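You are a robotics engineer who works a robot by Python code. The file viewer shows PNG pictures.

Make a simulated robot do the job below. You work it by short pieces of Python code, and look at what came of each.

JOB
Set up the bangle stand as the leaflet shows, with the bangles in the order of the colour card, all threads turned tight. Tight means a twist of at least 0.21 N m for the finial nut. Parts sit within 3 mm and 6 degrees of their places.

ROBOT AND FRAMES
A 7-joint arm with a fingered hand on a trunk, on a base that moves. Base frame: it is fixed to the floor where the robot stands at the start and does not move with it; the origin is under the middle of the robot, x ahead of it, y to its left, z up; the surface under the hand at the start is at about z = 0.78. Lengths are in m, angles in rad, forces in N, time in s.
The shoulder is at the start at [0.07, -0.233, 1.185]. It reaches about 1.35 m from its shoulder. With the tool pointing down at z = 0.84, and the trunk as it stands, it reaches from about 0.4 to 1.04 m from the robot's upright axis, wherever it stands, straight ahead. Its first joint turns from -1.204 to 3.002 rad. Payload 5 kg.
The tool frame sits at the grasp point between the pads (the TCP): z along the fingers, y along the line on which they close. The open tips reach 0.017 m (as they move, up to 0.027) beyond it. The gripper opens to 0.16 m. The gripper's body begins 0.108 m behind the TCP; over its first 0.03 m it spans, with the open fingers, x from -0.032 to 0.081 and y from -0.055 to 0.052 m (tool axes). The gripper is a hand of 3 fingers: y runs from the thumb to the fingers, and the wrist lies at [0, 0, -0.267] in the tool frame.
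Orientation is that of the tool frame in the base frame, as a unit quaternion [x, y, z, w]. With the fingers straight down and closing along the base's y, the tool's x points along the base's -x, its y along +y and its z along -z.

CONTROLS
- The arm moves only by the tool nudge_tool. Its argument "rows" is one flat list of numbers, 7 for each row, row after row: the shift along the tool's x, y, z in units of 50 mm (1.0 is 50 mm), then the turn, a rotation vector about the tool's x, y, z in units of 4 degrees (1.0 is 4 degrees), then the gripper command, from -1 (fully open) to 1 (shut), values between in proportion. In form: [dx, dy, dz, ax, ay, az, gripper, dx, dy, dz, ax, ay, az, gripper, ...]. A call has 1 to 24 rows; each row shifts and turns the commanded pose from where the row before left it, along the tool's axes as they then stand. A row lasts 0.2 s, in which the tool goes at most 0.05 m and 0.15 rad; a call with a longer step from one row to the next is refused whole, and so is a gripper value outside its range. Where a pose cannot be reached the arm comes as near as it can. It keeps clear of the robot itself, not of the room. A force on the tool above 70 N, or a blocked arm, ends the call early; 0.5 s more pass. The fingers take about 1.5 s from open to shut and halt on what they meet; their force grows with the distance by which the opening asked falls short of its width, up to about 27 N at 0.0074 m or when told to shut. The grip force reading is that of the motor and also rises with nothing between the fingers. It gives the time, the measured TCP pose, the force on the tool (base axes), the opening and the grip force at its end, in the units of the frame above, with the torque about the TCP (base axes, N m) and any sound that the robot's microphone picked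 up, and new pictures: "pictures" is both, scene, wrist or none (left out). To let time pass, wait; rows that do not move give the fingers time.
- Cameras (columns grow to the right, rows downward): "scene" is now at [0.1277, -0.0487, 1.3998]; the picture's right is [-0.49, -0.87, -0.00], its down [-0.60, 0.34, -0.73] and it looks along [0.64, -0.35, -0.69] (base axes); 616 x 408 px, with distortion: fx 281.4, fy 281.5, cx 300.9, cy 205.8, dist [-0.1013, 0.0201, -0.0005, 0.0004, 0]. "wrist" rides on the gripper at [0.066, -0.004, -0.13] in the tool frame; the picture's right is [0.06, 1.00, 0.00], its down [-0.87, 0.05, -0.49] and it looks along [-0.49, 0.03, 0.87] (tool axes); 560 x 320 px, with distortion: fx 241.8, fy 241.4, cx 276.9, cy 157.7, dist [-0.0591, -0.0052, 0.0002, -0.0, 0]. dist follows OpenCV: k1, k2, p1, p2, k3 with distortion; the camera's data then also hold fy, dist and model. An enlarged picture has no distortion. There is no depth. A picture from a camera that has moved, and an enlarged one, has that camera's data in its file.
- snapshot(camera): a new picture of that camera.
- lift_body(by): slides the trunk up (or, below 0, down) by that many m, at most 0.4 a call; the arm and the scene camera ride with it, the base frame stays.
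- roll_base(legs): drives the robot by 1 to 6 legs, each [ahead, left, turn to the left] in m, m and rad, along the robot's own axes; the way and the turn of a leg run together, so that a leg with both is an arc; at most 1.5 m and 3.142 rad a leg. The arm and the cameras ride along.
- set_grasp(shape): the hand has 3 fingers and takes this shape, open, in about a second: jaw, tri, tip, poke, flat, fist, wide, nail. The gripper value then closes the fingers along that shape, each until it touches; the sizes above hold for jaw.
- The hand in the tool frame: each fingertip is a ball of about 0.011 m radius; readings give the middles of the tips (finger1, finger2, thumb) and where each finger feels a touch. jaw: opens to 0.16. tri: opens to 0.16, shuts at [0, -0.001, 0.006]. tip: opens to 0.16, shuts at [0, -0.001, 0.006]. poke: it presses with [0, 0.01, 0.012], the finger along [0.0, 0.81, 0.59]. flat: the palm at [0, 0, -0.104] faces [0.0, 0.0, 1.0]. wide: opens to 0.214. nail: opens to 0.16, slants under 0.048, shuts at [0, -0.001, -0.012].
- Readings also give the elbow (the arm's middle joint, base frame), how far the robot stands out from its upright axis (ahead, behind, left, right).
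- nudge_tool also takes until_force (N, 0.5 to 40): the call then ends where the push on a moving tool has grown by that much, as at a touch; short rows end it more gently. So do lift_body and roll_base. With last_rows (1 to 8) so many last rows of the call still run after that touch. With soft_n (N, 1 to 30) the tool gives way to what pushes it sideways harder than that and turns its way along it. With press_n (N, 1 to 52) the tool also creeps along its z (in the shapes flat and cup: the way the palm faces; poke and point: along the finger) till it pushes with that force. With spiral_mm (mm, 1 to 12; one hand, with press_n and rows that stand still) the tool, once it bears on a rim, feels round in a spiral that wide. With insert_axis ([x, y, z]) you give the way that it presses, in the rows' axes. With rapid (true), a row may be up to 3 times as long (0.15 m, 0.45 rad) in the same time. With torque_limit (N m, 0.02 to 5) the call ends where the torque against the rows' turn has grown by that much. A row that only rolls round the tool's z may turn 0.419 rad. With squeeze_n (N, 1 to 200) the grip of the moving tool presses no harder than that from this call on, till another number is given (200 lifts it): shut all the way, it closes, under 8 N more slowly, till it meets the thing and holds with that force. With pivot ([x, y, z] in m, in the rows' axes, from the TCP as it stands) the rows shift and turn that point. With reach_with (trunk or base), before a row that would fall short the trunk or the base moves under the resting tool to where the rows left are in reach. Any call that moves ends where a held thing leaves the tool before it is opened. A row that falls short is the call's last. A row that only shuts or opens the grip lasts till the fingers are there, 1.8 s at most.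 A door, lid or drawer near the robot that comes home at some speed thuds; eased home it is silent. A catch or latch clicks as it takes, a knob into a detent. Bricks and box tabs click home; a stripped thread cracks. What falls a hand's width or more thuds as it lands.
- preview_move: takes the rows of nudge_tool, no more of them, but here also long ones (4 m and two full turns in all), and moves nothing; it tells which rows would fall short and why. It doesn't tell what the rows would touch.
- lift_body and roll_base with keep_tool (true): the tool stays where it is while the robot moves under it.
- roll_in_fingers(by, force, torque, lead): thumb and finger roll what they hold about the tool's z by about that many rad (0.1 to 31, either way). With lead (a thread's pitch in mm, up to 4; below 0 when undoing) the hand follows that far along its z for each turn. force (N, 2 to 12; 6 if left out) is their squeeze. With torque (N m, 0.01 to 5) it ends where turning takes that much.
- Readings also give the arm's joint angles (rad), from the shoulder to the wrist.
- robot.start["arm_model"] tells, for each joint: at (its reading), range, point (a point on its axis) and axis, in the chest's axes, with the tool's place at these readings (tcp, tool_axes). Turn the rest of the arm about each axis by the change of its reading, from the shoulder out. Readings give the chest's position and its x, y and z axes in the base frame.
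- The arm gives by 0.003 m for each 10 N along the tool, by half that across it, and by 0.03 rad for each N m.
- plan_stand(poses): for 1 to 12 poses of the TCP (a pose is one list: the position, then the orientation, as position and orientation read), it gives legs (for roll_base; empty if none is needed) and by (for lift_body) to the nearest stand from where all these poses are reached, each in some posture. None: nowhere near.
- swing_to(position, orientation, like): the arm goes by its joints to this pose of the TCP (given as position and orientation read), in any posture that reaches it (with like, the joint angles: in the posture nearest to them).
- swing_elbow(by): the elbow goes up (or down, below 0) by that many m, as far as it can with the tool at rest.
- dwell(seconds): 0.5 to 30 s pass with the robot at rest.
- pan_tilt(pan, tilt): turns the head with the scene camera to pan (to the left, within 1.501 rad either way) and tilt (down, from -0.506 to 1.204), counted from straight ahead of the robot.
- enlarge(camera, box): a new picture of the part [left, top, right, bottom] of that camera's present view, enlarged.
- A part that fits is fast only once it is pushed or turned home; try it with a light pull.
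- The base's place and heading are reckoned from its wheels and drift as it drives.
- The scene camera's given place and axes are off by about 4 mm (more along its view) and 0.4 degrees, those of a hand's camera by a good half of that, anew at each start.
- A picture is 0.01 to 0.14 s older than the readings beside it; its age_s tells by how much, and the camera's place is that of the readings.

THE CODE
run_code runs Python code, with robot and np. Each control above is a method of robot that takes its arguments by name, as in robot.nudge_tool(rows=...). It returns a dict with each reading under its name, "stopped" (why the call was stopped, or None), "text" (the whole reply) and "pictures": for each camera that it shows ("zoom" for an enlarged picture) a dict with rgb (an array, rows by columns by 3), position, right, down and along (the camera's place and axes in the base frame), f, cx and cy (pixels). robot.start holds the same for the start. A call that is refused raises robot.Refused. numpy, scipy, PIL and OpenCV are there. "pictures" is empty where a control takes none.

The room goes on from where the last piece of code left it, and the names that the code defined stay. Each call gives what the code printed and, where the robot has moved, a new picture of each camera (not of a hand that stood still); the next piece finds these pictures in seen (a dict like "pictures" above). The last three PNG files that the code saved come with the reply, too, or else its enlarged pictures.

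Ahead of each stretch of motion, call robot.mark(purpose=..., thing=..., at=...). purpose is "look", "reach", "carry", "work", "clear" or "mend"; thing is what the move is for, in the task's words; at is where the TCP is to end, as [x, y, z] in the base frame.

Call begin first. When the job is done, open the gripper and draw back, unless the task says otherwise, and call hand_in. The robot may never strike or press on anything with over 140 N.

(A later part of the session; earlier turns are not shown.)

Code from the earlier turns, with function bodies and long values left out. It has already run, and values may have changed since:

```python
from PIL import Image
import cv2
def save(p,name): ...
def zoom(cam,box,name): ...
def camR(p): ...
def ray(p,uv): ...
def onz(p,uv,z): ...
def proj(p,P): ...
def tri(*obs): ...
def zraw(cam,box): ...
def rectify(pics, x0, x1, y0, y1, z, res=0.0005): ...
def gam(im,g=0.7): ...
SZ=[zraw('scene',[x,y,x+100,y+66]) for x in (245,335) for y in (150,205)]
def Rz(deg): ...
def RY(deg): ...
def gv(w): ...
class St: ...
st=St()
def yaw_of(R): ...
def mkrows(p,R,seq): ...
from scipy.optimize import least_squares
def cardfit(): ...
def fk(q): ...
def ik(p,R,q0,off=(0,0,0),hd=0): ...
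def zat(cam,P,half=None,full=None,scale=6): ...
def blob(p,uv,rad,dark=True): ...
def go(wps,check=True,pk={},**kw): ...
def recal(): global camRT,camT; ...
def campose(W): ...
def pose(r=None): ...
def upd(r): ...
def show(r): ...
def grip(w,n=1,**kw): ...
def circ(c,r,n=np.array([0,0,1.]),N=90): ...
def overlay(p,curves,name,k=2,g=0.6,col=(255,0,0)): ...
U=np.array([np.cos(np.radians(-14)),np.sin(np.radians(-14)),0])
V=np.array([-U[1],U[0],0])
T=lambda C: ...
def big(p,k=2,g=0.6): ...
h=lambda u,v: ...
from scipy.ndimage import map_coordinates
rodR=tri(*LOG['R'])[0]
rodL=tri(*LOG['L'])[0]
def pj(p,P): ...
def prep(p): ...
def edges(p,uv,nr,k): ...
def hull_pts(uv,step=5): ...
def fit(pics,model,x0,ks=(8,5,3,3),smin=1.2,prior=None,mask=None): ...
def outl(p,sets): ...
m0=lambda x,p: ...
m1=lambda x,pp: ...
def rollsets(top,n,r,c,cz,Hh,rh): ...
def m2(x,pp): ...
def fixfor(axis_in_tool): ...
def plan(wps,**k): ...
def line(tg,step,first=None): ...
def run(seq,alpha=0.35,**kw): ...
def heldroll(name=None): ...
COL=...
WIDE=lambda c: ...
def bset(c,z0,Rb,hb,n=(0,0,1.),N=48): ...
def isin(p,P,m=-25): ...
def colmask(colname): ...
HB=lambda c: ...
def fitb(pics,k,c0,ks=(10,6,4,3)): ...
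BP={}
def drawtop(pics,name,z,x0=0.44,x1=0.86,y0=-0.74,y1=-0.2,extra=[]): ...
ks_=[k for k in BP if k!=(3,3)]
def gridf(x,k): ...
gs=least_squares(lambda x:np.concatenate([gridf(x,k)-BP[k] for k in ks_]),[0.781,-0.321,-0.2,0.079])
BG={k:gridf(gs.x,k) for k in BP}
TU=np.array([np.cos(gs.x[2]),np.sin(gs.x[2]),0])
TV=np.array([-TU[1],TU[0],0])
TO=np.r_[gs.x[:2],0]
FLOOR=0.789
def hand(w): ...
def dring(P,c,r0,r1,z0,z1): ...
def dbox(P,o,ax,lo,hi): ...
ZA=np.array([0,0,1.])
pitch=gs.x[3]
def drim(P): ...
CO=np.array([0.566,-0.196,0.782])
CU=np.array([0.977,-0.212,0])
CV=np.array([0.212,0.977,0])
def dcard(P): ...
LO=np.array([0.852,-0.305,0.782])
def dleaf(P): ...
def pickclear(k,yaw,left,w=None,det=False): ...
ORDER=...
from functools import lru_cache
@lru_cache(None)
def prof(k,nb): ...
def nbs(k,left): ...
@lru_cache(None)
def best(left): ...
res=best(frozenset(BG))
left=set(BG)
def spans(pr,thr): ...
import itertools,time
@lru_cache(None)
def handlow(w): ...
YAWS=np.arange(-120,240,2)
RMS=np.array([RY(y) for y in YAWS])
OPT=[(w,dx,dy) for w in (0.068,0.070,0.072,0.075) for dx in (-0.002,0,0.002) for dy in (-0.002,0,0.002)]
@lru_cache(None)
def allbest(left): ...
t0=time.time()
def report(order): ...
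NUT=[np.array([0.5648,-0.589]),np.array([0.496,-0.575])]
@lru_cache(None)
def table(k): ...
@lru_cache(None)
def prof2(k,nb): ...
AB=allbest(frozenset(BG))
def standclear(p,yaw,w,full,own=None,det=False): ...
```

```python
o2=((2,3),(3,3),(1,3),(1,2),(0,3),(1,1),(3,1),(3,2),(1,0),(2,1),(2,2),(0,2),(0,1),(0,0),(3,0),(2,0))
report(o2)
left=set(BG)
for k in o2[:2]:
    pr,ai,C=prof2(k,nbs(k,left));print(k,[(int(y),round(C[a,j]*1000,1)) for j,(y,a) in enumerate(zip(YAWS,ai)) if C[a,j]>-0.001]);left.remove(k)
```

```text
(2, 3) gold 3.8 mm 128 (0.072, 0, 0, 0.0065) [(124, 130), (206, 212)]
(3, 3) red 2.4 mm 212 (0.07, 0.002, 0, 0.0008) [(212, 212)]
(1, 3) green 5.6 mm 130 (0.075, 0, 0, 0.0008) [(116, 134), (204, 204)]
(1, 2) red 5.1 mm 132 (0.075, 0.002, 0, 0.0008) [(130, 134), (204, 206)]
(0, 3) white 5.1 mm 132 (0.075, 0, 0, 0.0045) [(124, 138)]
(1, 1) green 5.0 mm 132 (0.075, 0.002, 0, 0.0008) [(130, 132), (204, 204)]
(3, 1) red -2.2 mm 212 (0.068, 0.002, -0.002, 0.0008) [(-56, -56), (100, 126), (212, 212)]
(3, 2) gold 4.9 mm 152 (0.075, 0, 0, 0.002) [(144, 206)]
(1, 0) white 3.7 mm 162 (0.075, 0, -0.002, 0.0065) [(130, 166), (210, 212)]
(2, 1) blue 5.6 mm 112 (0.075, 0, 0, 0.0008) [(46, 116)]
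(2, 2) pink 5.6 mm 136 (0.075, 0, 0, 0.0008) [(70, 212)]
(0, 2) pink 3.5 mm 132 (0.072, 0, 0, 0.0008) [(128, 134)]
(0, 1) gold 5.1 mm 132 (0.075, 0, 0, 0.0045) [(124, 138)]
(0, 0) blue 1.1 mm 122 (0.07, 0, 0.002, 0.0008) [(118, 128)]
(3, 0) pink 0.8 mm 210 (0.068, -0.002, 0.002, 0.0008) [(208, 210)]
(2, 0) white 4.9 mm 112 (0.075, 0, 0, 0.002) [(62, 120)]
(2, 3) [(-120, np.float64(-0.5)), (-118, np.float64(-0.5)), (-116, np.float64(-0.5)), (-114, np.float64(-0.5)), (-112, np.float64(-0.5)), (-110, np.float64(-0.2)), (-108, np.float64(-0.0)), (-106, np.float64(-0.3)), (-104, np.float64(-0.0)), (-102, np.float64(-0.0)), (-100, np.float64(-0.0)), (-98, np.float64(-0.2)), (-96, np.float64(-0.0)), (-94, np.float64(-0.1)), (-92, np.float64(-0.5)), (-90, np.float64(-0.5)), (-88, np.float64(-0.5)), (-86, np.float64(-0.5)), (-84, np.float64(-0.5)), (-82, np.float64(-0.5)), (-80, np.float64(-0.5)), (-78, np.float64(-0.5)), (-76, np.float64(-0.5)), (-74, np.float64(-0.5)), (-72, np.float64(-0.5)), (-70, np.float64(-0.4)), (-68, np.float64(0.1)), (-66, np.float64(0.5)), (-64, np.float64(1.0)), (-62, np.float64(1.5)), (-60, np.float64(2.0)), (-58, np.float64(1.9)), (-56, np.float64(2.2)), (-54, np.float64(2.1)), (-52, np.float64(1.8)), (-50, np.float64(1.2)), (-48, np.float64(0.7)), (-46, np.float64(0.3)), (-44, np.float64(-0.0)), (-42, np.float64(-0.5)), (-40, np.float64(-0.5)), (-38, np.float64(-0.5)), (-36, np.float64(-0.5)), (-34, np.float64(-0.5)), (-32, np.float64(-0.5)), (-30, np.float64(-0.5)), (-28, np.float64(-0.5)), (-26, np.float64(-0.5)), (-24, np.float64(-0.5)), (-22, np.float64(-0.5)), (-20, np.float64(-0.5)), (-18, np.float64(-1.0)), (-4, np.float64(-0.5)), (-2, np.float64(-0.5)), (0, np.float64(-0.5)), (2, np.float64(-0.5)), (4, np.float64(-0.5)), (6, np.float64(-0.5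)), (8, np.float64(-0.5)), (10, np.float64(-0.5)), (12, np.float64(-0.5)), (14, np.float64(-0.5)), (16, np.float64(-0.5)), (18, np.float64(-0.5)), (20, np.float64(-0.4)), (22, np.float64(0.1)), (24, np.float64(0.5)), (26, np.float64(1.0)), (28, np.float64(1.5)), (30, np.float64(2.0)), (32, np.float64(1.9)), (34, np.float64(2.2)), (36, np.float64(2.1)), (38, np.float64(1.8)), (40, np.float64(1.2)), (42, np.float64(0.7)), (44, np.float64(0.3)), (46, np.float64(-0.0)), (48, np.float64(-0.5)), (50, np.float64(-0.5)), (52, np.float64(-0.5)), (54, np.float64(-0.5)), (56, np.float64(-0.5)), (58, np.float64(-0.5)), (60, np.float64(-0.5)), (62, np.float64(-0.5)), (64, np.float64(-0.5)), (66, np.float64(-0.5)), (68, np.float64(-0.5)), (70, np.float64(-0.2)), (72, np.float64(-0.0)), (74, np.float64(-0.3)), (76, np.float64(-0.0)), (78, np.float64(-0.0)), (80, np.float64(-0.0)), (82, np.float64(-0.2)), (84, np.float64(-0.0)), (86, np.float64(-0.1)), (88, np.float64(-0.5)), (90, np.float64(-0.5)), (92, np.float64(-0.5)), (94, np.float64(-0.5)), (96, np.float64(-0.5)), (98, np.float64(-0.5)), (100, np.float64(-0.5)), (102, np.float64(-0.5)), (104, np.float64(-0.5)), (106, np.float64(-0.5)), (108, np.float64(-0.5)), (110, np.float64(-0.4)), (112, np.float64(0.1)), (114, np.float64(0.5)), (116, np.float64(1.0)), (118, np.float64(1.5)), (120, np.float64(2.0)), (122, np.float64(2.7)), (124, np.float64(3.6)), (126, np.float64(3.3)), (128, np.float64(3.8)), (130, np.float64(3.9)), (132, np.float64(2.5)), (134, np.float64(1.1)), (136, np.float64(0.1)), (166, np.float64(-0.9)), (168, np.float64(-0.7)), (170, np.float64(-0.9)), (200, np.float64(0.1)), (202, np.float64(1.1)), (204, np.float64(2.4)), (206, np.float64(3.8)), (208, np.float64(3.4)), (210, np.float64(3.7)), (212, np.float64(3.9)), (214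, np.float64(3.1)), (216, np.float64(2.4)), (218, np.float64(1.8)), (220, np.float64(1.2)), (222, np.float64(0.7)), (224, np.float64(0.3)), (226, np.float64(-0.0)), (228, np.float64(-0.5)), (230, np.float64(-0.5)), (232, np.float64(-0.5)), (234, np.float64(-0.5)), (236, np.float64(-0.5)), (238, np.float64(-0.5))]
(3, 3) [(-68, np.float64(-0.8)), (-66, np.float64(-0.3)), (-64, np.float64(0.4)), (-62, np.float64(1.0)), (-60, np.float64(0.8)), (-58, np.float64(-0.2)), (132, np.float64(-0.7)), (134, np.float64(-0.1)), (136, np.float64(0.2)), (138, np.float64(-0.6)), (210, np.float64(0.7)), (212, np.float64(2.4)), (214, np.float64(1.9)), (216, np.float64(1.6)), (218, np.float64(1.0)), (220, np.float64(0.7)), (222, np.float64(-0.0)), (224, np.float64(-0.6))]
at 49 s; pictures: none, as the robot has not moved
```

```python
SEQ=[(3,2),(3,3),(1,3),(1,2),(0,3),(1,1),(3,1),(2,3),(1,0),(2,1),(3,0),(0,2),(0,1),(0,0),(2,2),(2,0)]
assert [COL[i][j] for i,j in SEQ]==ORDER
st.left=set(BG);st.full=[]
for y in (-60,-50,-44,-36,10,20): print(y,{a:round(b*1000) for a,b in standclear(np.r_[rodL[:2],0.828],y,0.075,[],'L',True).items()})
def optat(k,y):
    pr,ai,C=prof2(k,nbs(k,st.left));j=int(np.argmin(abs(YAWS-y)));return table(k)[0][ai[j]],round(C[ai[j],j]*1000,1)
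print([(y,optat((3,2),y)) for y in (-60,-58,-56,-54,32,34,40,46)])
def pathclear(Q,held=None,skip=()):
    Qd=np.array([np.interp(np.linspace(0,len(Q)-1,3*len(Q)),np.arange(len(Q)),Q[:,i]) for i in range(5)]).T
    worst={}
    for q in Qd:
        S=hand(held if held else max(q[4],0.02))
        if held: S=np.vstack([S,np.c_[circ([0,0,0.010],0.028,N=12),np.full(12,0.007)]])
        P=S[:,:3]@RY(q[3]).T+q[:3];r=S[:,3]
        D={'card':(dcard(P)-r).min(),'leaf':(dleaf(P)-r).min()}
        for nm,c_ in (('L',rodL),('R',rodR)):
            if nm in skip and np.linalg.norm(q[:2]-c_[:2])<0.004: continue
            d=np.minimum(dring(P,c_,-1,0.0275,0.8,0.895),dring(P,c_,-1,0.004,0.8,0.923))
            if nm in st.full: d=np.minimum(d,dring(P,c_,-1,0.036,0.8,0.888))
            D[nm]=(d-r).min()
        for a,b in D.items(): worst[a]=min(worst.get(a,1),b)
    return worst
def bestpath(cands,held=None,skip=(),need=0.011,**pk):
    out=[]
    for wps in cands:
        seq,Q=plan(wps,**pk);c_=pathclear(Q,held,skip)
        m=min(c_['card']-0.004,c_['leaf']-0.01,c_['L']+0.003,c_['R']+0.003)
        Ln=np.linalg.norm(np.diff(Q[:,:3],axis=0),axis=1).sum()
        out.append((max(0,need-m)*100+Ln+0.5*max(0,0.025-m),wps,c_,len(seq)))
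    out.sort(key=lambda t:t[0]);print('path',{a:round(b*1000) for a,b in out[0][2].items()},out[0][3],'rows',round(out[0][0],2))
    return out[0][1],out[0][0]
VIAS=[None,(0.78,-0.27),(0.75,-0.31),(0.70,-0.33),(0.64,-0.33)]
def lerpyaw(wps,p0,y0,y1,i0,i1):
    P=[np.array(p0)]+[np.array(w[0]) for w in wps];d=np.r_[0,np.cumsum([np.linalg.norm(P[i+1]-P[i]) for i in range(len(wps))])][1:]
    f=np.clip((d-d[i0])/(d[i1]-d[i0]),0,1)
    return [(w[0],y0+(y1-y0)*fi,*w[2:]) for w,fi in zip(wps,f)]
def to_tray(xy,yaw,w,zpre):
    p,R=pose();C=[]
    for via in VIAS:
        for h1 in (0.972,1.0):
            for h2 in (0.87,0.92,0.97,1.0):
                if h2>h1: continue
                wps=[((p[0],p[1],h1),0,st.w,h1-0.944)]
                if via: wps.append(((*via,max(h2,h1-0.012)),0,w,0.08))
                wps+=[((xy[0],xy[1],h2),0,w,min(0.08,h2-zpre-0.005)),((xy[0],xy[1],zpre),0,w)]
                C.append(lerpyaw(wps,p,st.yaw,yaw,0,len(wps)-2))
    wps,cost=bestpath(C,skip=('L','R'))
    assert cost<1.6
    return go(wps)
p,R=pose()
robot.mark(purpose='clear',thing='second roll',at=[p[0],p[1],0.972])
r=grip(0.072);st.fix=np.eye(3)
k=SEQ[0]
robot.mark(purpose='reach',thing='gold bangle',at=[*BG[k],0.812])
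r=to_tray(BG[k],-56,0.070,0.838)
print(r['fingertips'])
```

```text
-60 {'card': 19, 'leaf': 215, 'R': 42}
-50 {'card': 25, 'leaf': 207, 'R': 31}
-44 {'card': 23, 'leaf': 202, 'R': 25}
-36 {'card': 20, 'leaf': 196, 'R': 18}
10 {'card': 22, 'leaf': 172, 'R': 22}
20 {'card': 19, 'leaf': 172, 'R': 32}
[(-60, ((0.07, 0.002, 0, 0.0065), np.float64(2.0))), (-58, ((0.068, 0, 0, 0.0065), np.float64(1.9))), (-56, ((0.068, 0, 0, 0.0065), np.float64(2.2))), (-54, ((0.07, -0.002, 0, 0.0065), np.float64(2.1))), (32, ((0.07, 0.002, 0, 0.0065), np.float64(2.5))), (34, ((0.07, 0, 0, 0.0065), np.float64(2.5))), (40, ((0.07, 0, 0, 0.0065), np.float64(2.5))), (46, ((0.07, 0, 0, 0.0065), np.float64(2.5)))]
t 50.3 p [ 0.787  -0.1837  0.876 ] yaw -14.2 z [0.0172 0.0076] F [0.0, 0.0, 0.9] T [-0.02, 0.01, -0.01] open 0.0717 gf 0.1 stop None {'mean force': [-0.54, 0.09, 0.49]}
path {'card': 41, 'leaf': 127, 'L': 14, 'R': 29} 15 rows 0.49
15 rows; err [-0.0025 -0.0007 -0.0014] t 53.8 p [ 0.5152 -0.4288  0.8366] yaw -56.0 z [-0.0025 -0.0008] F [0.4, -0.8, 0.0] T [0.01, -0.02, 0.0] open 0.0704 gf 0.1 stop None {}
[[0.015, 0.0441, 0.0068], [-0.0154, 0.0463, 0.0064], [0.0003, -0.0474, 0.0048]]
at 54 s; pictures: scene, wrist
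```

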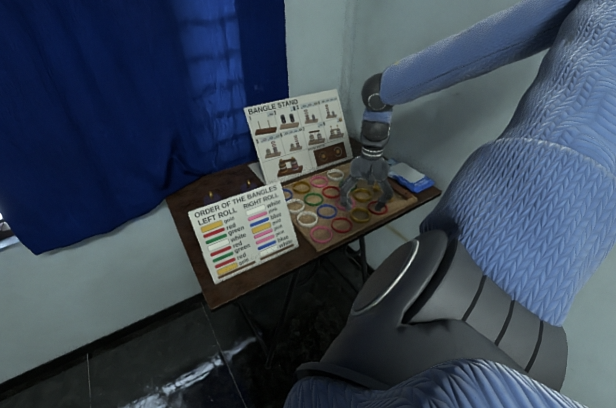

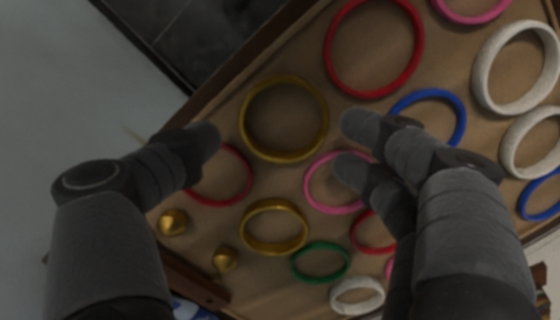

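```python
WC=st.W
WZ4=[zraw('wrist',b) for b in ([200,60,380,170],[300,0,490,110],[420,0,560,120],[130,170,380,310],[430,90,560,230])]
def bfull(c,z0,Rb,hb,wall,n=(0,0,1.)):
    n=np.array(n,float);n/=np.linalg.norm(n)
    return [bset(c,z0,Rb,hb,n,72)]
for k,pp in (((3,2),WZ4[0]),((3,1),WZ4[1]),((2,0),WZ4[2]),((2,3),WZ4[3]),((1,3),WZ4[3])):
    col=COL[k[0]][k[1]]
    x,e,M=fit([pp],lambda x,p:[bset(x[:2],0.789,x[2],x[3],N=72)],[*BG[k],0.034,HB(col)],ks=(16,10,6,4,3),mask=colmask(col));print(k,col,x,x[:2]-BG[k],round(e,2))
    if k==(3,2): overlay(pp,outl(pp,[bset(x[:2],0.789,x[2],x[3],N=72)])+[circ([*x[:2],0.789+x[3]],0.030),circ([*x[:2],0.789],0.030)],'z1.png')
    if k==(3,1): overlay(pp,outl(pp,[bset(x[:2],0.789,x[2],x[3],N=72)])+[circ([*x[:2],0.789+x[3]],0.030),circ([*x[:2],0.789],0.030)],'z2.png')
    if k==(2,3): overlay(pp,outl(pp,[bset(x[:2],0.789,x[2],x[3],N=72)])+[circ([*c_,0.80],0.0145) for c_ in NUT],'z3.png')
```

```text
(3, 2) gold [ 0.517  -0.4259  0.0317  0.0155] [-0.0008  0.0023] 0.47
(3, 1) red [ 0.5298 -0.3514  0.0293  0.0243] [-0.0038 -0.0005] 0.35
(2, 0) white [ 0.6268 -0.2872  0.0338  0.0138] [0.0002 0.0023] 0.24
(2, 3) gold [ 0.5835 -0.5238  0.0317  0.0068] [ 0.0043 -0.0026] 0.57
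(1, 3) green [ 0.6559 -0.5336  0.0342  0.0046] [-0.0005  0.0034] 0.4
at 54 s; pictures: z1.png, z2.png, z3.png
```

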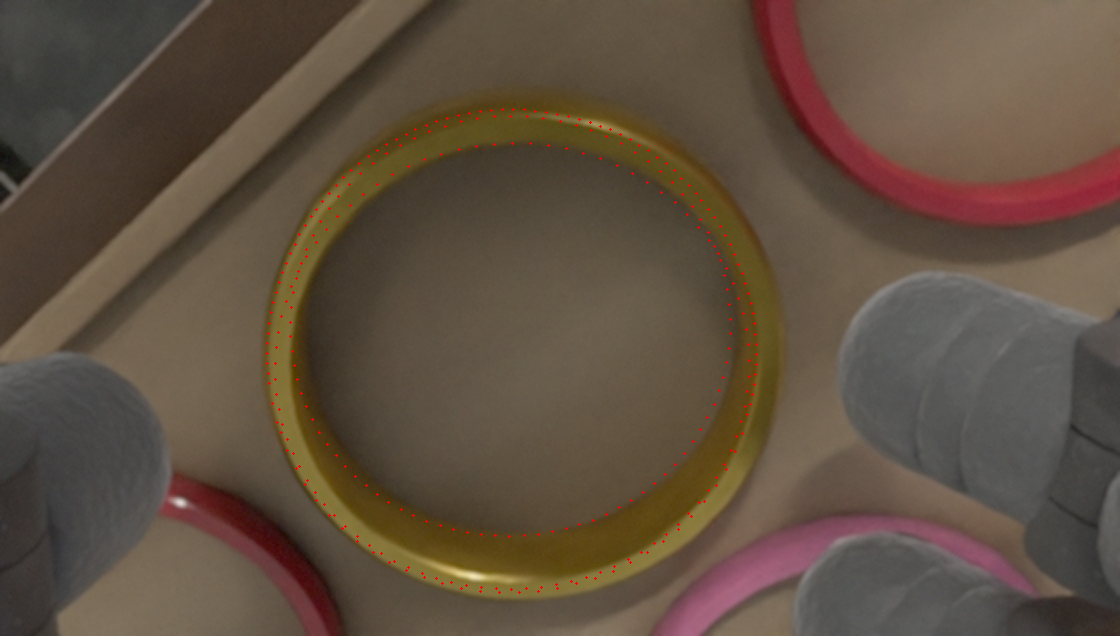

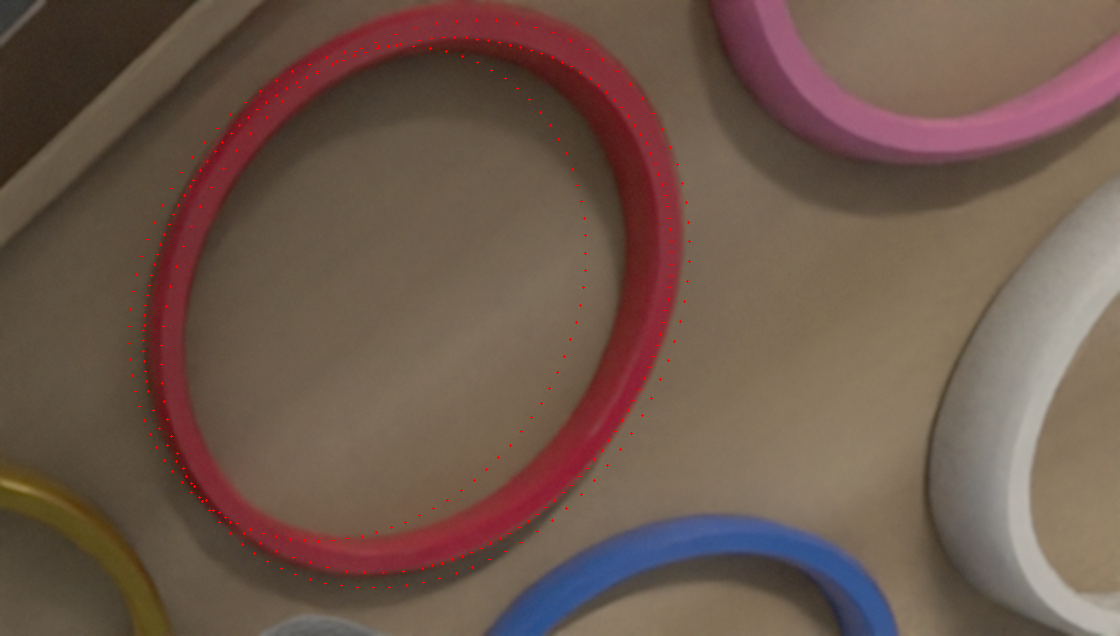

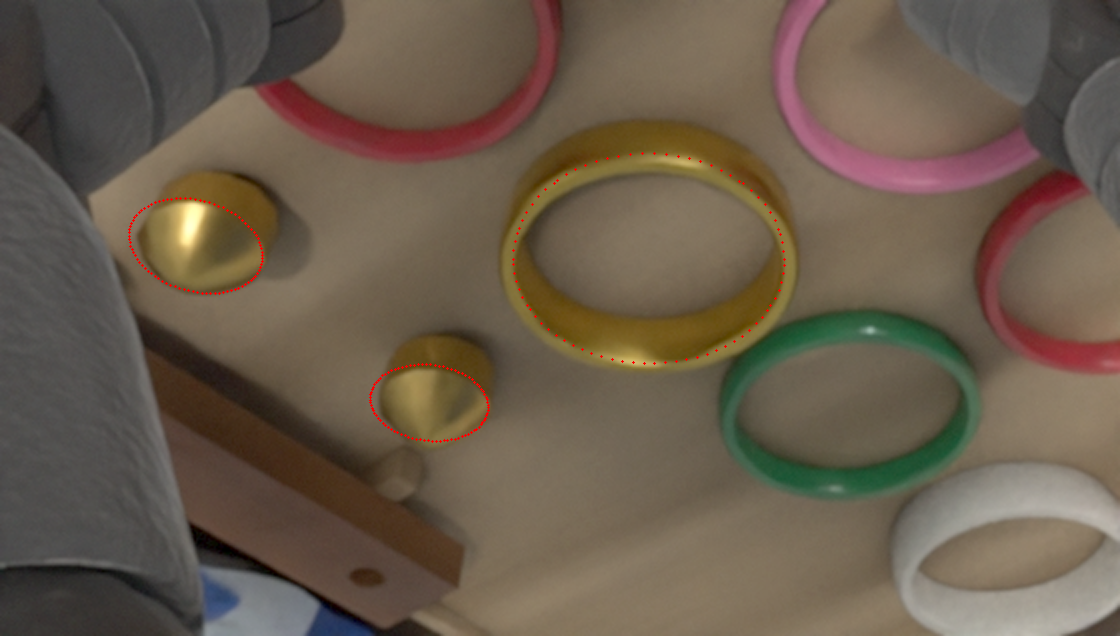

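```python
from scipy.ndimage import distance_transform_edt as edt
def cmask(p,col):
    im=cv2.GaussianBlur(np.asarray(p['rgb']).astype(np.float32),(0,0),1.0)+3
    r_,g_,b_=im[...,0],im[...,1],im[...,2];s=r_+g_+b_
    if col=='red': m=(r_/g_>2.1)&(b_/r_<0.5)
    elif col=='pink': m=(r_/g_>1.5)&(b_/g_>1.05)
    elif col=='blue': m=(b_/r_>1.45)&(b_/g_>1.25)
    elif col=='green': m=(g_/r_>1.4)&(g_/b_>1.1)
    elif col=='gold': m=(b_/g_<0.52)&(r_/g_<1.7)&(r_/g_>1.0)
    else: m=(b_/r_>0.80)&(b_/r_<1.15)&(g_/r_>0.88)&(s>0.45*np.percentile(s,98))
    m=cv2.morphologyEx(m.astype(np.uint8),cv2.MORPH_CLOSE,np.ones((3,3),np.uint8))>0
    return m
def sdt(p,col):
    key='_s'+col
    if key not in p:
        m=cmask(p,col);p[key]=cv2.GaussianBlur(np.where(m,0.5-edt(m),edt(~m)-0.5),(0,0),0.8)
    return p[key]
def ringpts(x,Rb,ri,hb,n):
    n=np.array(n,float);n/=np.linalg.norm(n);o=np.array(x[:3])
    return bset(o[:2],o[2],Rb,hb,n,72),circ(o,ri,n,72),circ(o+n*hb,ri,n,72)
def occl(p,uv,P,rollat=None):
    """true where the hand (or a roll) hides these points"""
    c0=np.array(p['position']);S=p.get('_hand')
    hid=np.zeros(len(P),bool)
    d=P-c0;L=np.linalg.norm(d,axis=1);d=d/L[:,None]
    if S is not None:
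        t=(S[None,:,:3]-c0)@d[:,:,None];t=t[...,0]
        dist=np.sqrt(np.maximum(np.sum((S[:,:3]-c0)**2,1)[None]-t**2,0))
        hid|=((dist<S[:,3][None]+0.002)&(t<L[:,None]+0.006)&(t>0.02)).any(1)
    for c_ in (rollat or []):
        for t in np.linspace(0.002,0.13,40):
            q=P-d*t;hid|=(np.linalg.norm(q[:,:2]-c_[:2],axis=1)<0.0278)&(q[:,2]<0.896)
    return hid
def withhand(p,w=None):
    pp,R=pose();S=hand(w or st.r['opening'])[:-4].copy();S[:,:3]=S[:,:3]@R.T+pp;p['_hand']=S;return p
def fitring(pics,col,par,x0,prior=None,scales=(8,3,1.2),rollat=None,inner=True):
    """par(x)->(bottom centre,Rb,ri,hb,n)"""
    x=np.array(x0,float)
    for sc in scales:
        M=[]
        for p in pics:
            O,Ib,It=ringpts(*par(x));I,J,A,nr=hull_pts(pj(p,O),6)
            ub,ut=pj(p,Ib).astype(np.float32),pj(p,It).astype(np.float32)
            kb=np.array([cv2.pointPolygonTest(ut,(float(a),float(b)),False)>0 for a,b in ub])&inner;kt=np.array([cv2.pointPolygonTest(ub,(float(a),float(b)),False)>0 for a,b in ut])&inner
            P=np.vstack([O[I]*(1-A)+O[J]*A,Ib[kb],It[kt]]);uv=pj(p,P);hh,ww=p['rgb'].shape[:2]
            ok=(uv[:,0]>3)&(uv[:,0]<ww-4)&(uv[:,1]>3)&(uv[:,1]<hh-4)&~occl(p,uv,P,rollat)
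            M.append((p,I,J,A,kb,kt,ok))
        def pts(x,m):
            p,I,J,A,kb,kt,ok=m;O,Ib,It=ringpts(*par(x));return np.vstack([O[I]*(1-A)+O[J]*A,Ib[kb],It[kt]])[ok]
        def f(x):
            out=[]
            for m in M:
                uv=pj(m[0],pts(x,m));out.append(map_coordinates(sdt(m[0],col),[uv[:,1],uv[:,0]],order=1,mode='nearest'))
            if prior is not None: out.append(prior(x))
            return np.concatenate(out)
        def jac(x):
            return np.array([(f(x+e_)-f(x-e_))/(2*e_.sum()) for e_ in np.eye(len(x))*2e-4]).T
        x=least_squares(f,x,jac=jac,loss='soft_l1' if sc>5 else 'cauchy',f_scale=sc,x_scale=0.001).x
    return x,float(np.median(np.abs(f(x)))),[pts(x,m) for m in M]
for pp in WZ4: withhand(pp)
outs=[]
for k,pp in (((3,2),WZ4[0]),((3,1),WZ4[1]),((2,0),WZ4[2]),((2,3),WZ4[3]),((1,3),WZ4[3])):
    col=COL[k[0]][k[1]]
    x,e,P=fitring([pp],col,lambda x:([x[0],x[1],0.789],x[2],x[3],x[4],[0,0,1]),[*BG[k],0.034,0.030,HB(col)]);print(k,col,x,x[:2]-BG[k],round(e,2),len(P[0]));outs.append(P)
overlay(WZ4[0],outs[0],'z1.png');overlay(WZ4[1],outs[1],'z2.png');overlay(WZ4[3],outs[3]+outs[4],'z3.png')
```

```text
(3, 2) gold [ 0.5182 -0.4249  0.034   0.0294  0.014 ] [0.0004 0.0032] 0.31 151
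(3, 1) red [ 0.5343 -0.348   0.034   0.0294  0.0073] [0.0007 0.0029] 0.21 180
(2, 0) white [ 0.6295 -0.2855  0.0344  0.0302  0.0106] [0.0028 0.004 ] 0.93 145
(2, 3) gold [ 0.5791 -0.5177  0.0339  0.0295  0.0137] [-0.      0.0035] 0.37 141
(1, 3) green [ 0.6556 -0.5334  0.033   0.0303  0.0076] [-0.0008  0.0036] 0.27 144
at 54 s; pictures: z1.png, z2.png, z3.png
```

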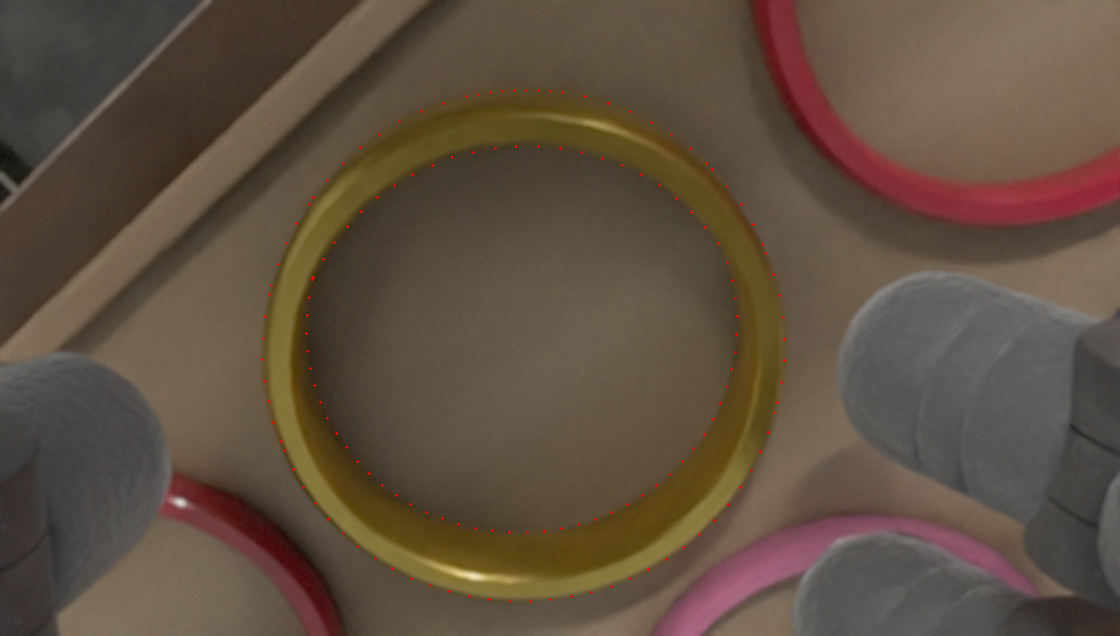

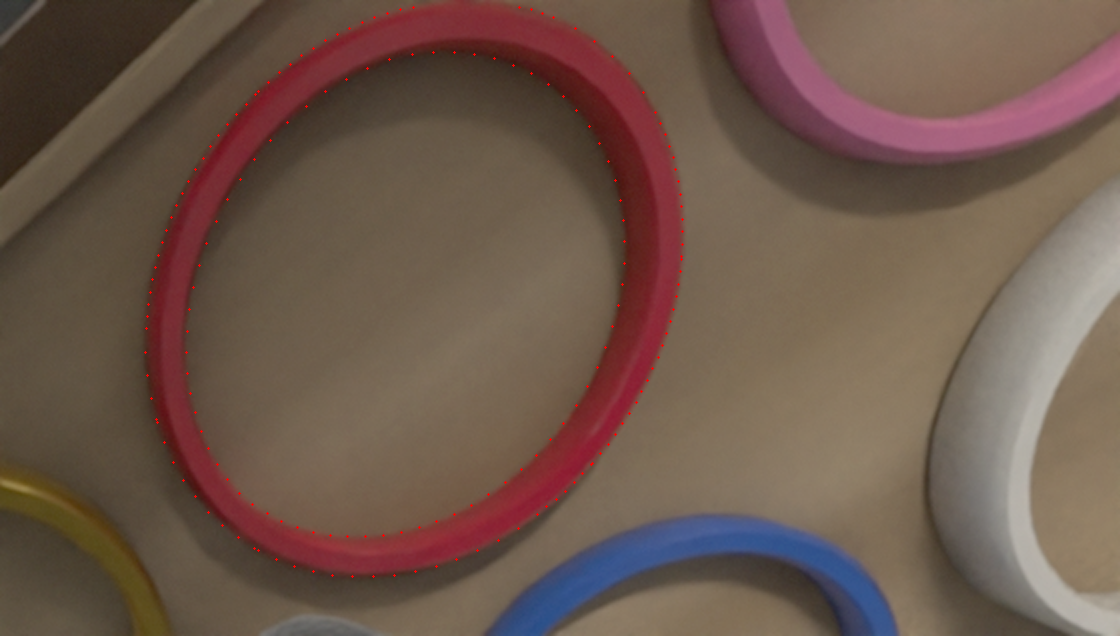

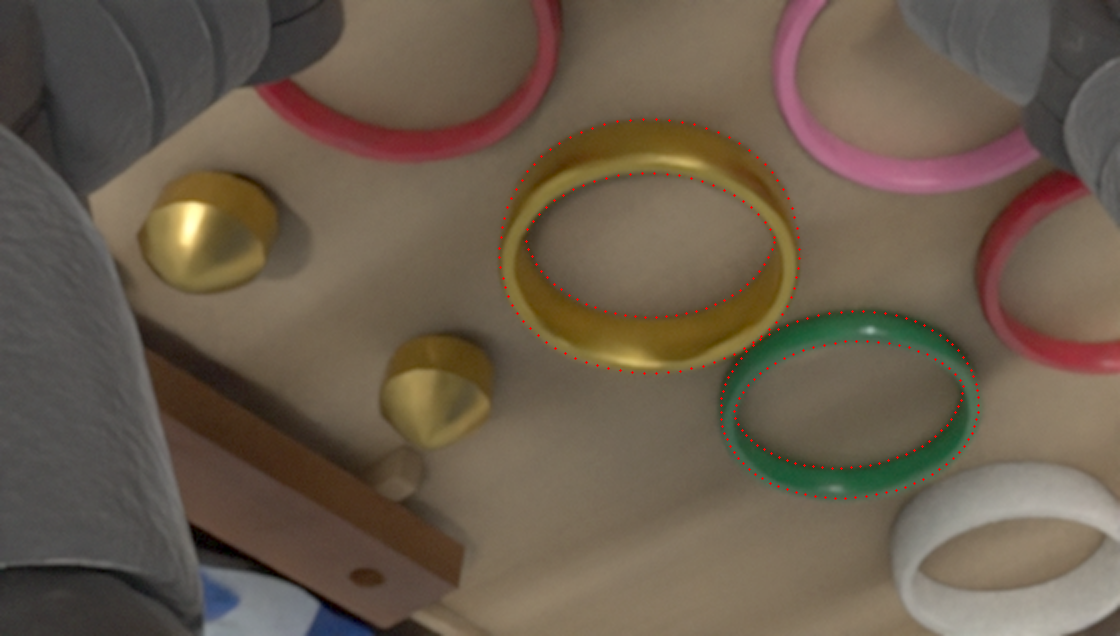

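```python
RB=0.0339;RI=0.0297;HB=lambda c:0.014 if WIDE(c) else 0.0075
ECAM=np.array([0.0005,0.0006,0.0])
def seeb(k,c0,name=None,w=None):
    col=COL[k[0]][k[1]];W=st.W
    uv=pj(W,circ([*c0,FLOOR+0.005],0.046));lo=np.maximum(uv.min(0),0);hi=np.minimum(uv.max(0),[559,319])
    pp=withhand(zraw('wrist',[*lo,*hi]),w)
    x,e,P=fitring([pp],col,lambda x:([x[0],x[1],FLOOR],RB,RI,HB(col),[0,0,1]),c0,scales=(12,6,3,1.2))
    if name: overlay(pp,P,name)
    return x,e,pp
def down(xy,yaw,z,step=0.006,uf=2.5,w=None,**kw):
    st.ty=yaw;st.yawhint=yaw;p,R=pose();Rt=RY(yaw)@st.fix
    if w is not None: st.w=w
    # aim so that the measured tool, not the commanded one, lands on the target
    off=np.clip((st.cp-p)*0.6,-0.001,0.001);off[2]=0
    a=np.r_[xy,0]+off;z1=max(z,p[2]-0.005)
    n=max(1,int(np.ceil((z1-z)/step)))
    seq=[(a+[0,0,z1],Rt,st.w)]+[(a+[0,0,z1+(z-z1)*(i+1)/n],Rt,st.w) for i in range(n)]
    r=run(seq,**(dict(until_force=uf) if uf else {}),**kw);print('err',pose()[0]-np.r_[xy,z],end=' ');show(r);return r
k=SEQ[0];c_,e,pp=seeb(k,BG[k]);p,R=pose();print(c_,e)
tgt=c_-(R@ECAM)[:2]+(R@[0,-0.001,0])[:2]
r=down(tgt,-56,0.8102)
c2,e,pp=seeb(k,c_,'z1.png');p,R=pose();print(c2,e,R.T@(np.r_[c2,FLOOR]-p),r['fingertips'])
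```

```text
[ 0.5182 -0.425 ] 0.7147624630374403
err [-0.     -0.0006  0.002 ] t 55.6 p [ 0.5171 -0.4269  0.8122] yaw -56.0 z [-0.0025  0.001 ] F [0.0, 0.8, -0.2] T [0.0, -0.01, -0.01] open 0.0705 gf 0.1 stop stopped in row 5: the force on the tool changed by as much as was asked; the commanded pose now lies on the row's line, as far along as the tool got {}
[ 0.5171 -0.4266] 0.45464847194539737 [0.0002 0.0002 0.0232] [[0.0149, 0.0451, 0.0054], [-0.0154, 0.0463, 0.0064], [0.0003, -0.0474, 0.0048]]
at 56 s; pictures: scene, wrist, z1.png
```

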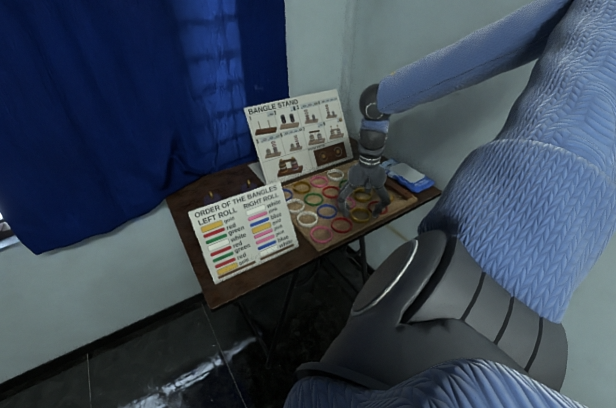

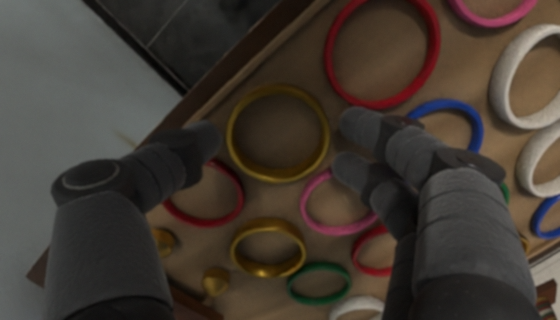

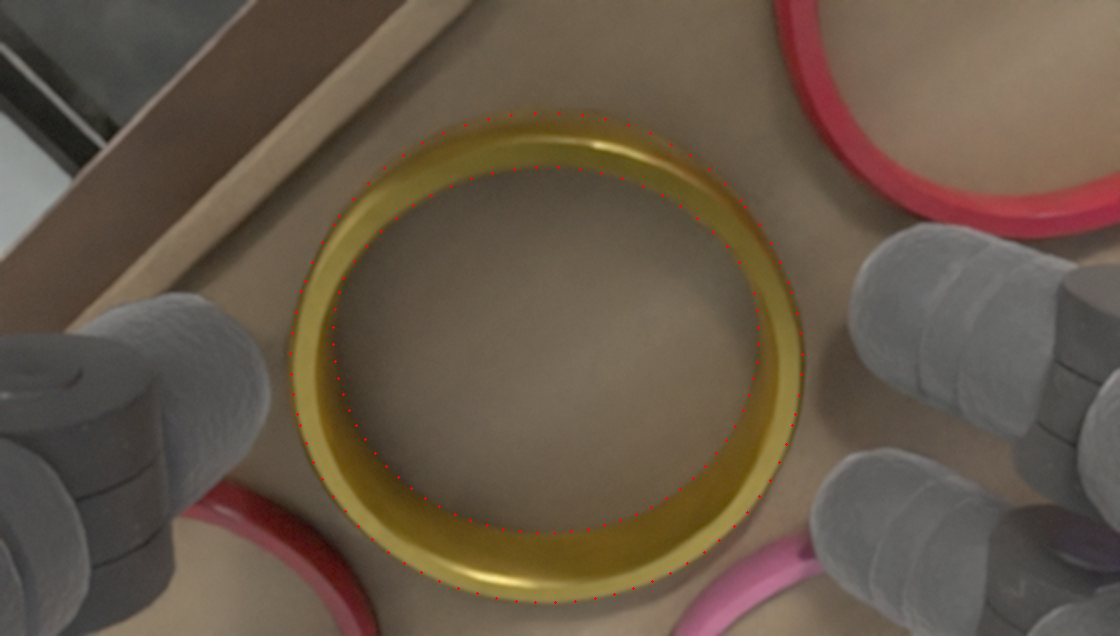

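```python
for kk,c0 in (((3,1),[0.5343,-0.348]),((2,3),[0.5791,-0.5177]),((1,3),[0.6556,-0.5334]),((3,3),BG[(3,3)]+[0,0.003]),((2,2),BG[(2,2)]+[0,0.003])):
    c3,e,pq=seeb(kk,np.array(c0));print(kk,c3,c3-c0,e)
print(st.r['text'])
sz=zat('scene',[*c2,0.81]);Image.fromarray(big(sz)).save('z1.png')
wz=zraw('wrist',[130,60,290,190]);Image.fromarray(big(wz,g=0.5)).save('z2.png')
```

```text
(3, 1) [ 0.5333 -0.3485] [-0.001  -0.0005] 0.5673749046858918
(2, 3) [ 0.578  -0.5195] [-0.0011 -0.0018] 0.6419287594212345
(1, 3) [ 0.6548 -0.5358] [-0.0008 -0.0024] 1.3558818618935224
(3, 3) [ 0.501  -0.5036] [-0.0009 -0.0012] 0.6191223158782218
(2, 2) [ 0.5944 -0.4429] [-0.0006 -0.0019] 0.42698081748846684
time: 55.6
position: [0.5186, -0.4265, 0.812]
orientation: [0.469, 0.883, 0.0, -0.001]
ft_force: [0.0, 0.8, -0.2]
ft_torque: [0.0, -0.01, -0.01]
opening: 0.0705
grasp_force: 0.1
shape: jaw
fingertips: [[0.0149, 0.0451, 0.0054], [-0.0154, 0.0463, 0.0064], [0.0003, -0.0474, 0.0048]]
joint angles: [0.4, 2.08, -0.944, 2.087, -0.929, 0.176, 1.405]
elbow: [0.1648, -0.4695, 1.4212]
joints allow a turn about the tool's z of: [1.571, -4.538]
trunk travel left (down, up): [-0.574, 0.366]
robot x, y, heading: [0.0382, 0.2607, 0.182]
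stands out: [0.438, 0.28, 0.28, 0.832]
chest position: [0.0399, 0.2511, 1.1844]
chest axes: [[0.9832, 0.1823, -0.0012], [-0.1823, 0.9832, 0.0065], [0.0024, -0.0061, 1.0]]
head pan, tilt: [-0.948, 0.681]
stopped in row 5: the force on the tool changed by as much as was asked; the commanded pose now lies on the row's line, as far along as the tool got
at 56 s; pictures: z1.png, z2.png
```

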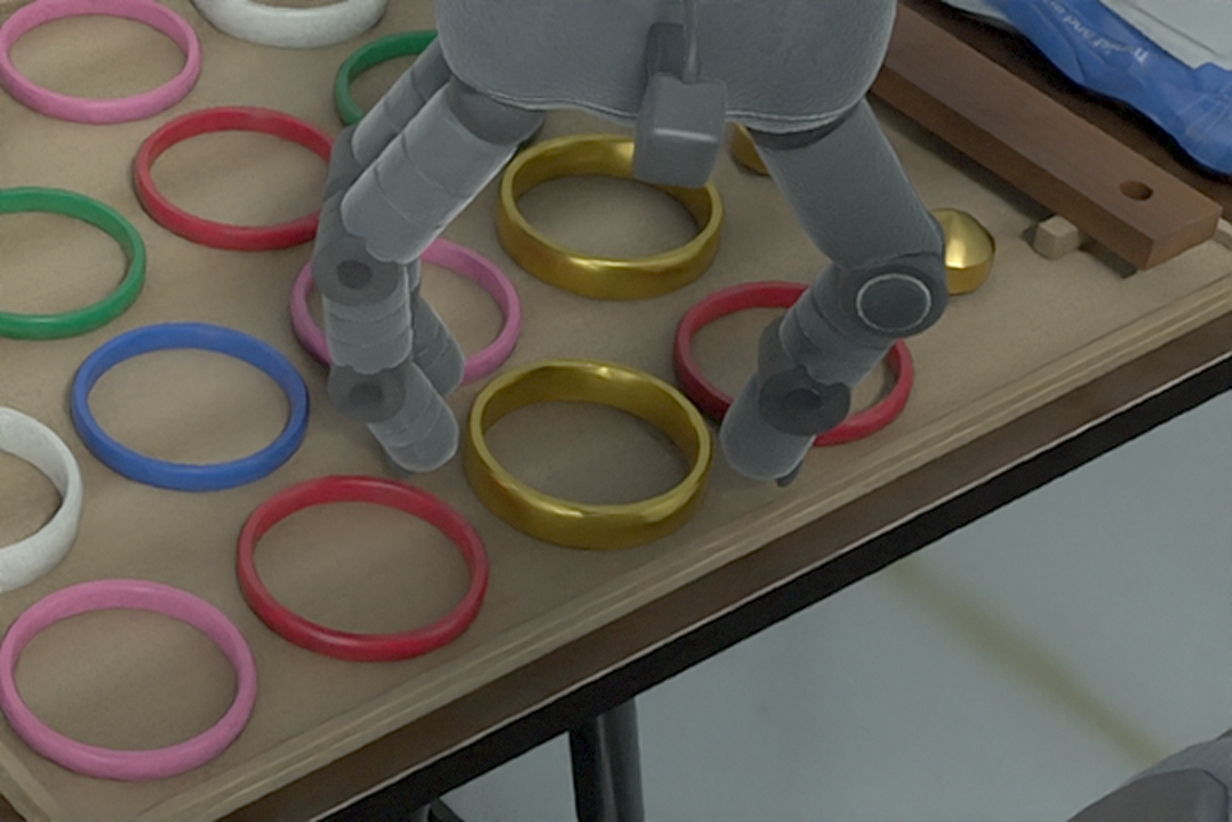

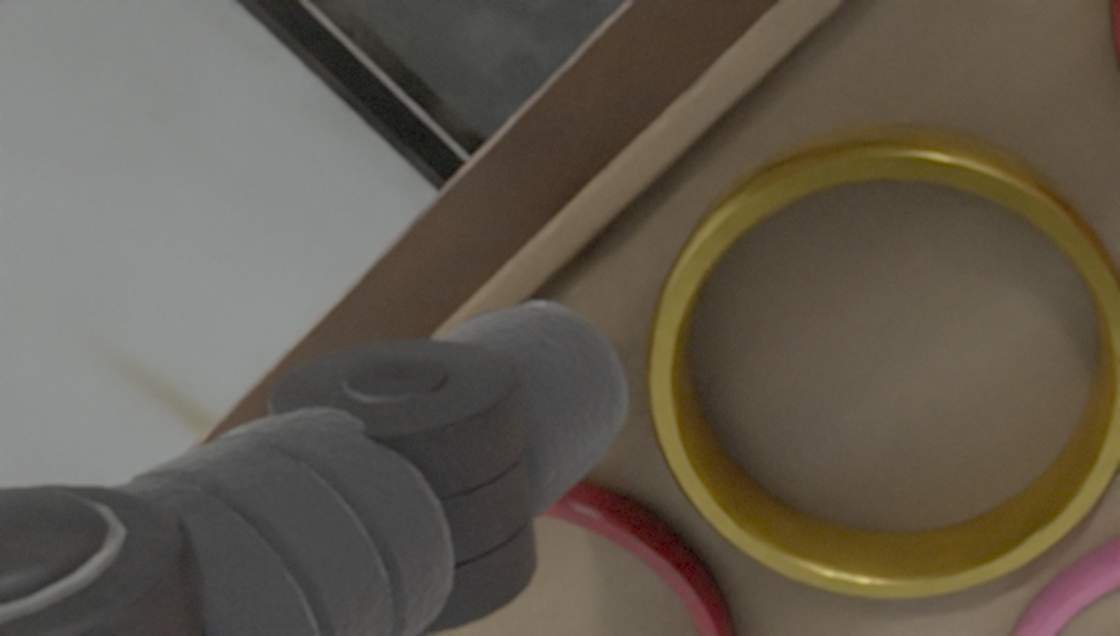

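```python
q=st.cp-[0,0,0.002]
r=run([(q,st.cR,0.066),(q,st.cR,0)],squeeze_n=6);show(r);print(r['fingertips'])
def heldb(k,name=None,z=None):
    col=COL[k[0]][k[1]];p,R=pose();W=st.W;z=z if z is not None else 0.019
    c0=p+R@[0,0,z]
    uv=pj(W,circ(c0,0.047));lo=np.maximum(uv.min(0),0);hi=np.minimum(uv.max(0),[559,319])
    pp=withhand(zraw('wrist',[*lo,*hi]))
    x,e,P=fitring([pp],col,lambda x:(p+R@x[:3],RB,RI,HB(col),R@[x[3]*30,x[4]*30,-1]),[0,0,z,0,0],scales=(12,6,3,1.2),prior=lambda x:np.array([(x[2]-z)/0.002,x[3]*30/0.05,x[4]*30/0.05]))
    if name: overlay(pp,P,name)
    print('held',x[:3],'tilt deg',np.degrees(x[3:]*30),'e %.2f'%e,len(P[0]))
    return x
x=heldb(k,'z1.png',z=pose()[0][2]-FLOOR)
```

```text
t 57.0 p [ 0.5196 -0.4266  0.8109] yaw -56.0 z [-0.0005 -0.0005] F [-0.5, -0.7, 0.9] T [-0.02, -0.02, -0.01] open 0.0575 gf 5.2 stop None {'touch': [[0.0112, 0.0314, 0.0113], [-0.0108, 0.0334, 0.011], [0.0002, -0.0328, 0.0111]]}
[[0.0155, 0.0379, 0.0062], [-0.0143, 0.0408, 0.0059], [-0.0001, -0.0411, 0.005]]
held [0.0005 0.001  0.0214] tilt deg [-0.4367  0.0946] e 0.38 124
at 57 s; pictures: scene, wrist, z1.png
```

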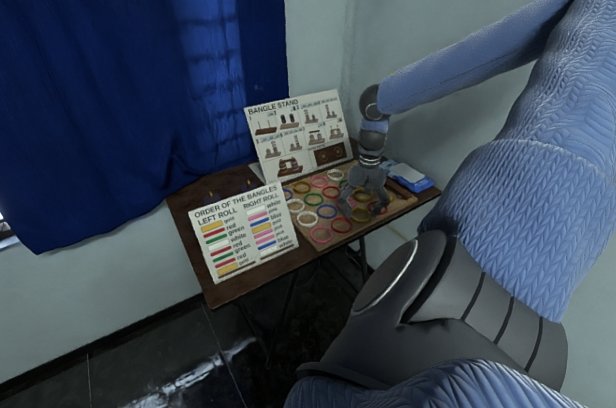

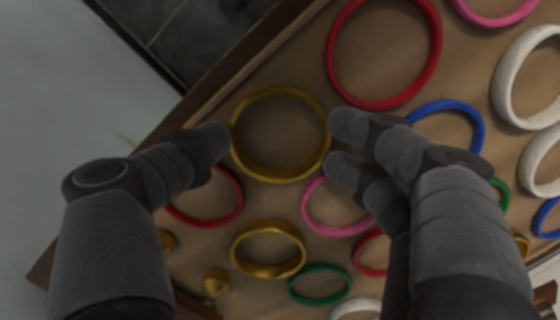

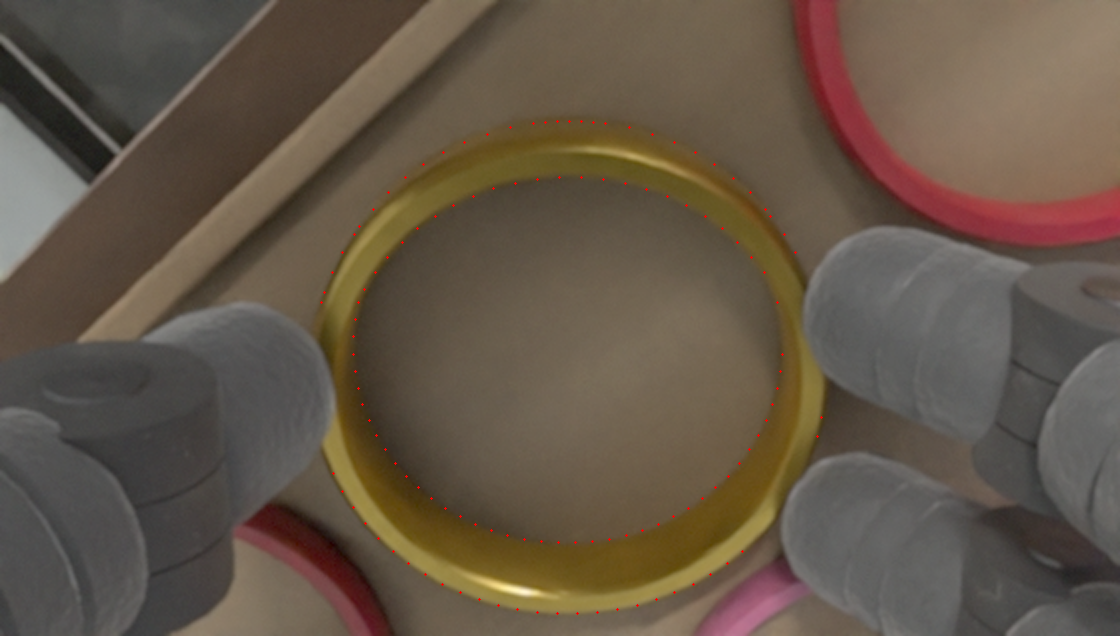

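```python
q=st.cp.copy()
r=run([(q,st.cR,0.0655),(q-[0,0,0.002],st.cR,0.0655),(q-[0,0,0.0042],st.cR,0.0655)],until_force=3.5);show(r)
r=grip(0,squeeze_n=6);print(r['fingertips'])
x=heldb(k,'z1.png',z=pose()[0][2]-FLOOR)
```

```text
t 58.9 p [ 0.5185 -0.4265  0.8084] yaw -56.0 z [-0.0026 -0.0003] F [0.2, -0.2, -0.3] T [-0.03, 0.01, 0.02] open 0.0653 gf 0.1 stop stopped in row 3: the force on the tool changed by as much as was asked; the commanded pose now lies on the row's line, as far along as the tool got {}
t 59.8 p [ 0.5185 -0.4265  0.8084] yaw -56.0 z [-0.0014  0.0002] F [-0.1, 0.2, -0.4] T [0.01, -0.01, -0.01] open 0.0596 gf 6.2 stop None {'mean force': [-0.18, -0.34, 0.32], 'touch': [[0.0105, 0.0307, 0.009], [-0.011, 0.034, 0.009], [-0.0002, -0.0314, 0.0097]]}
[[0.0147, 0.0393, 0.0052], [-0.0143, 0.0417, 0.0056], [0.0004, -0.041, 0.0043]]
held [0.0004 0.0014 0.0193] tilt deg [-0.3405  0.2795] e 0.45 131
at 60 s; pictures: scene, wrist, z1.png
```

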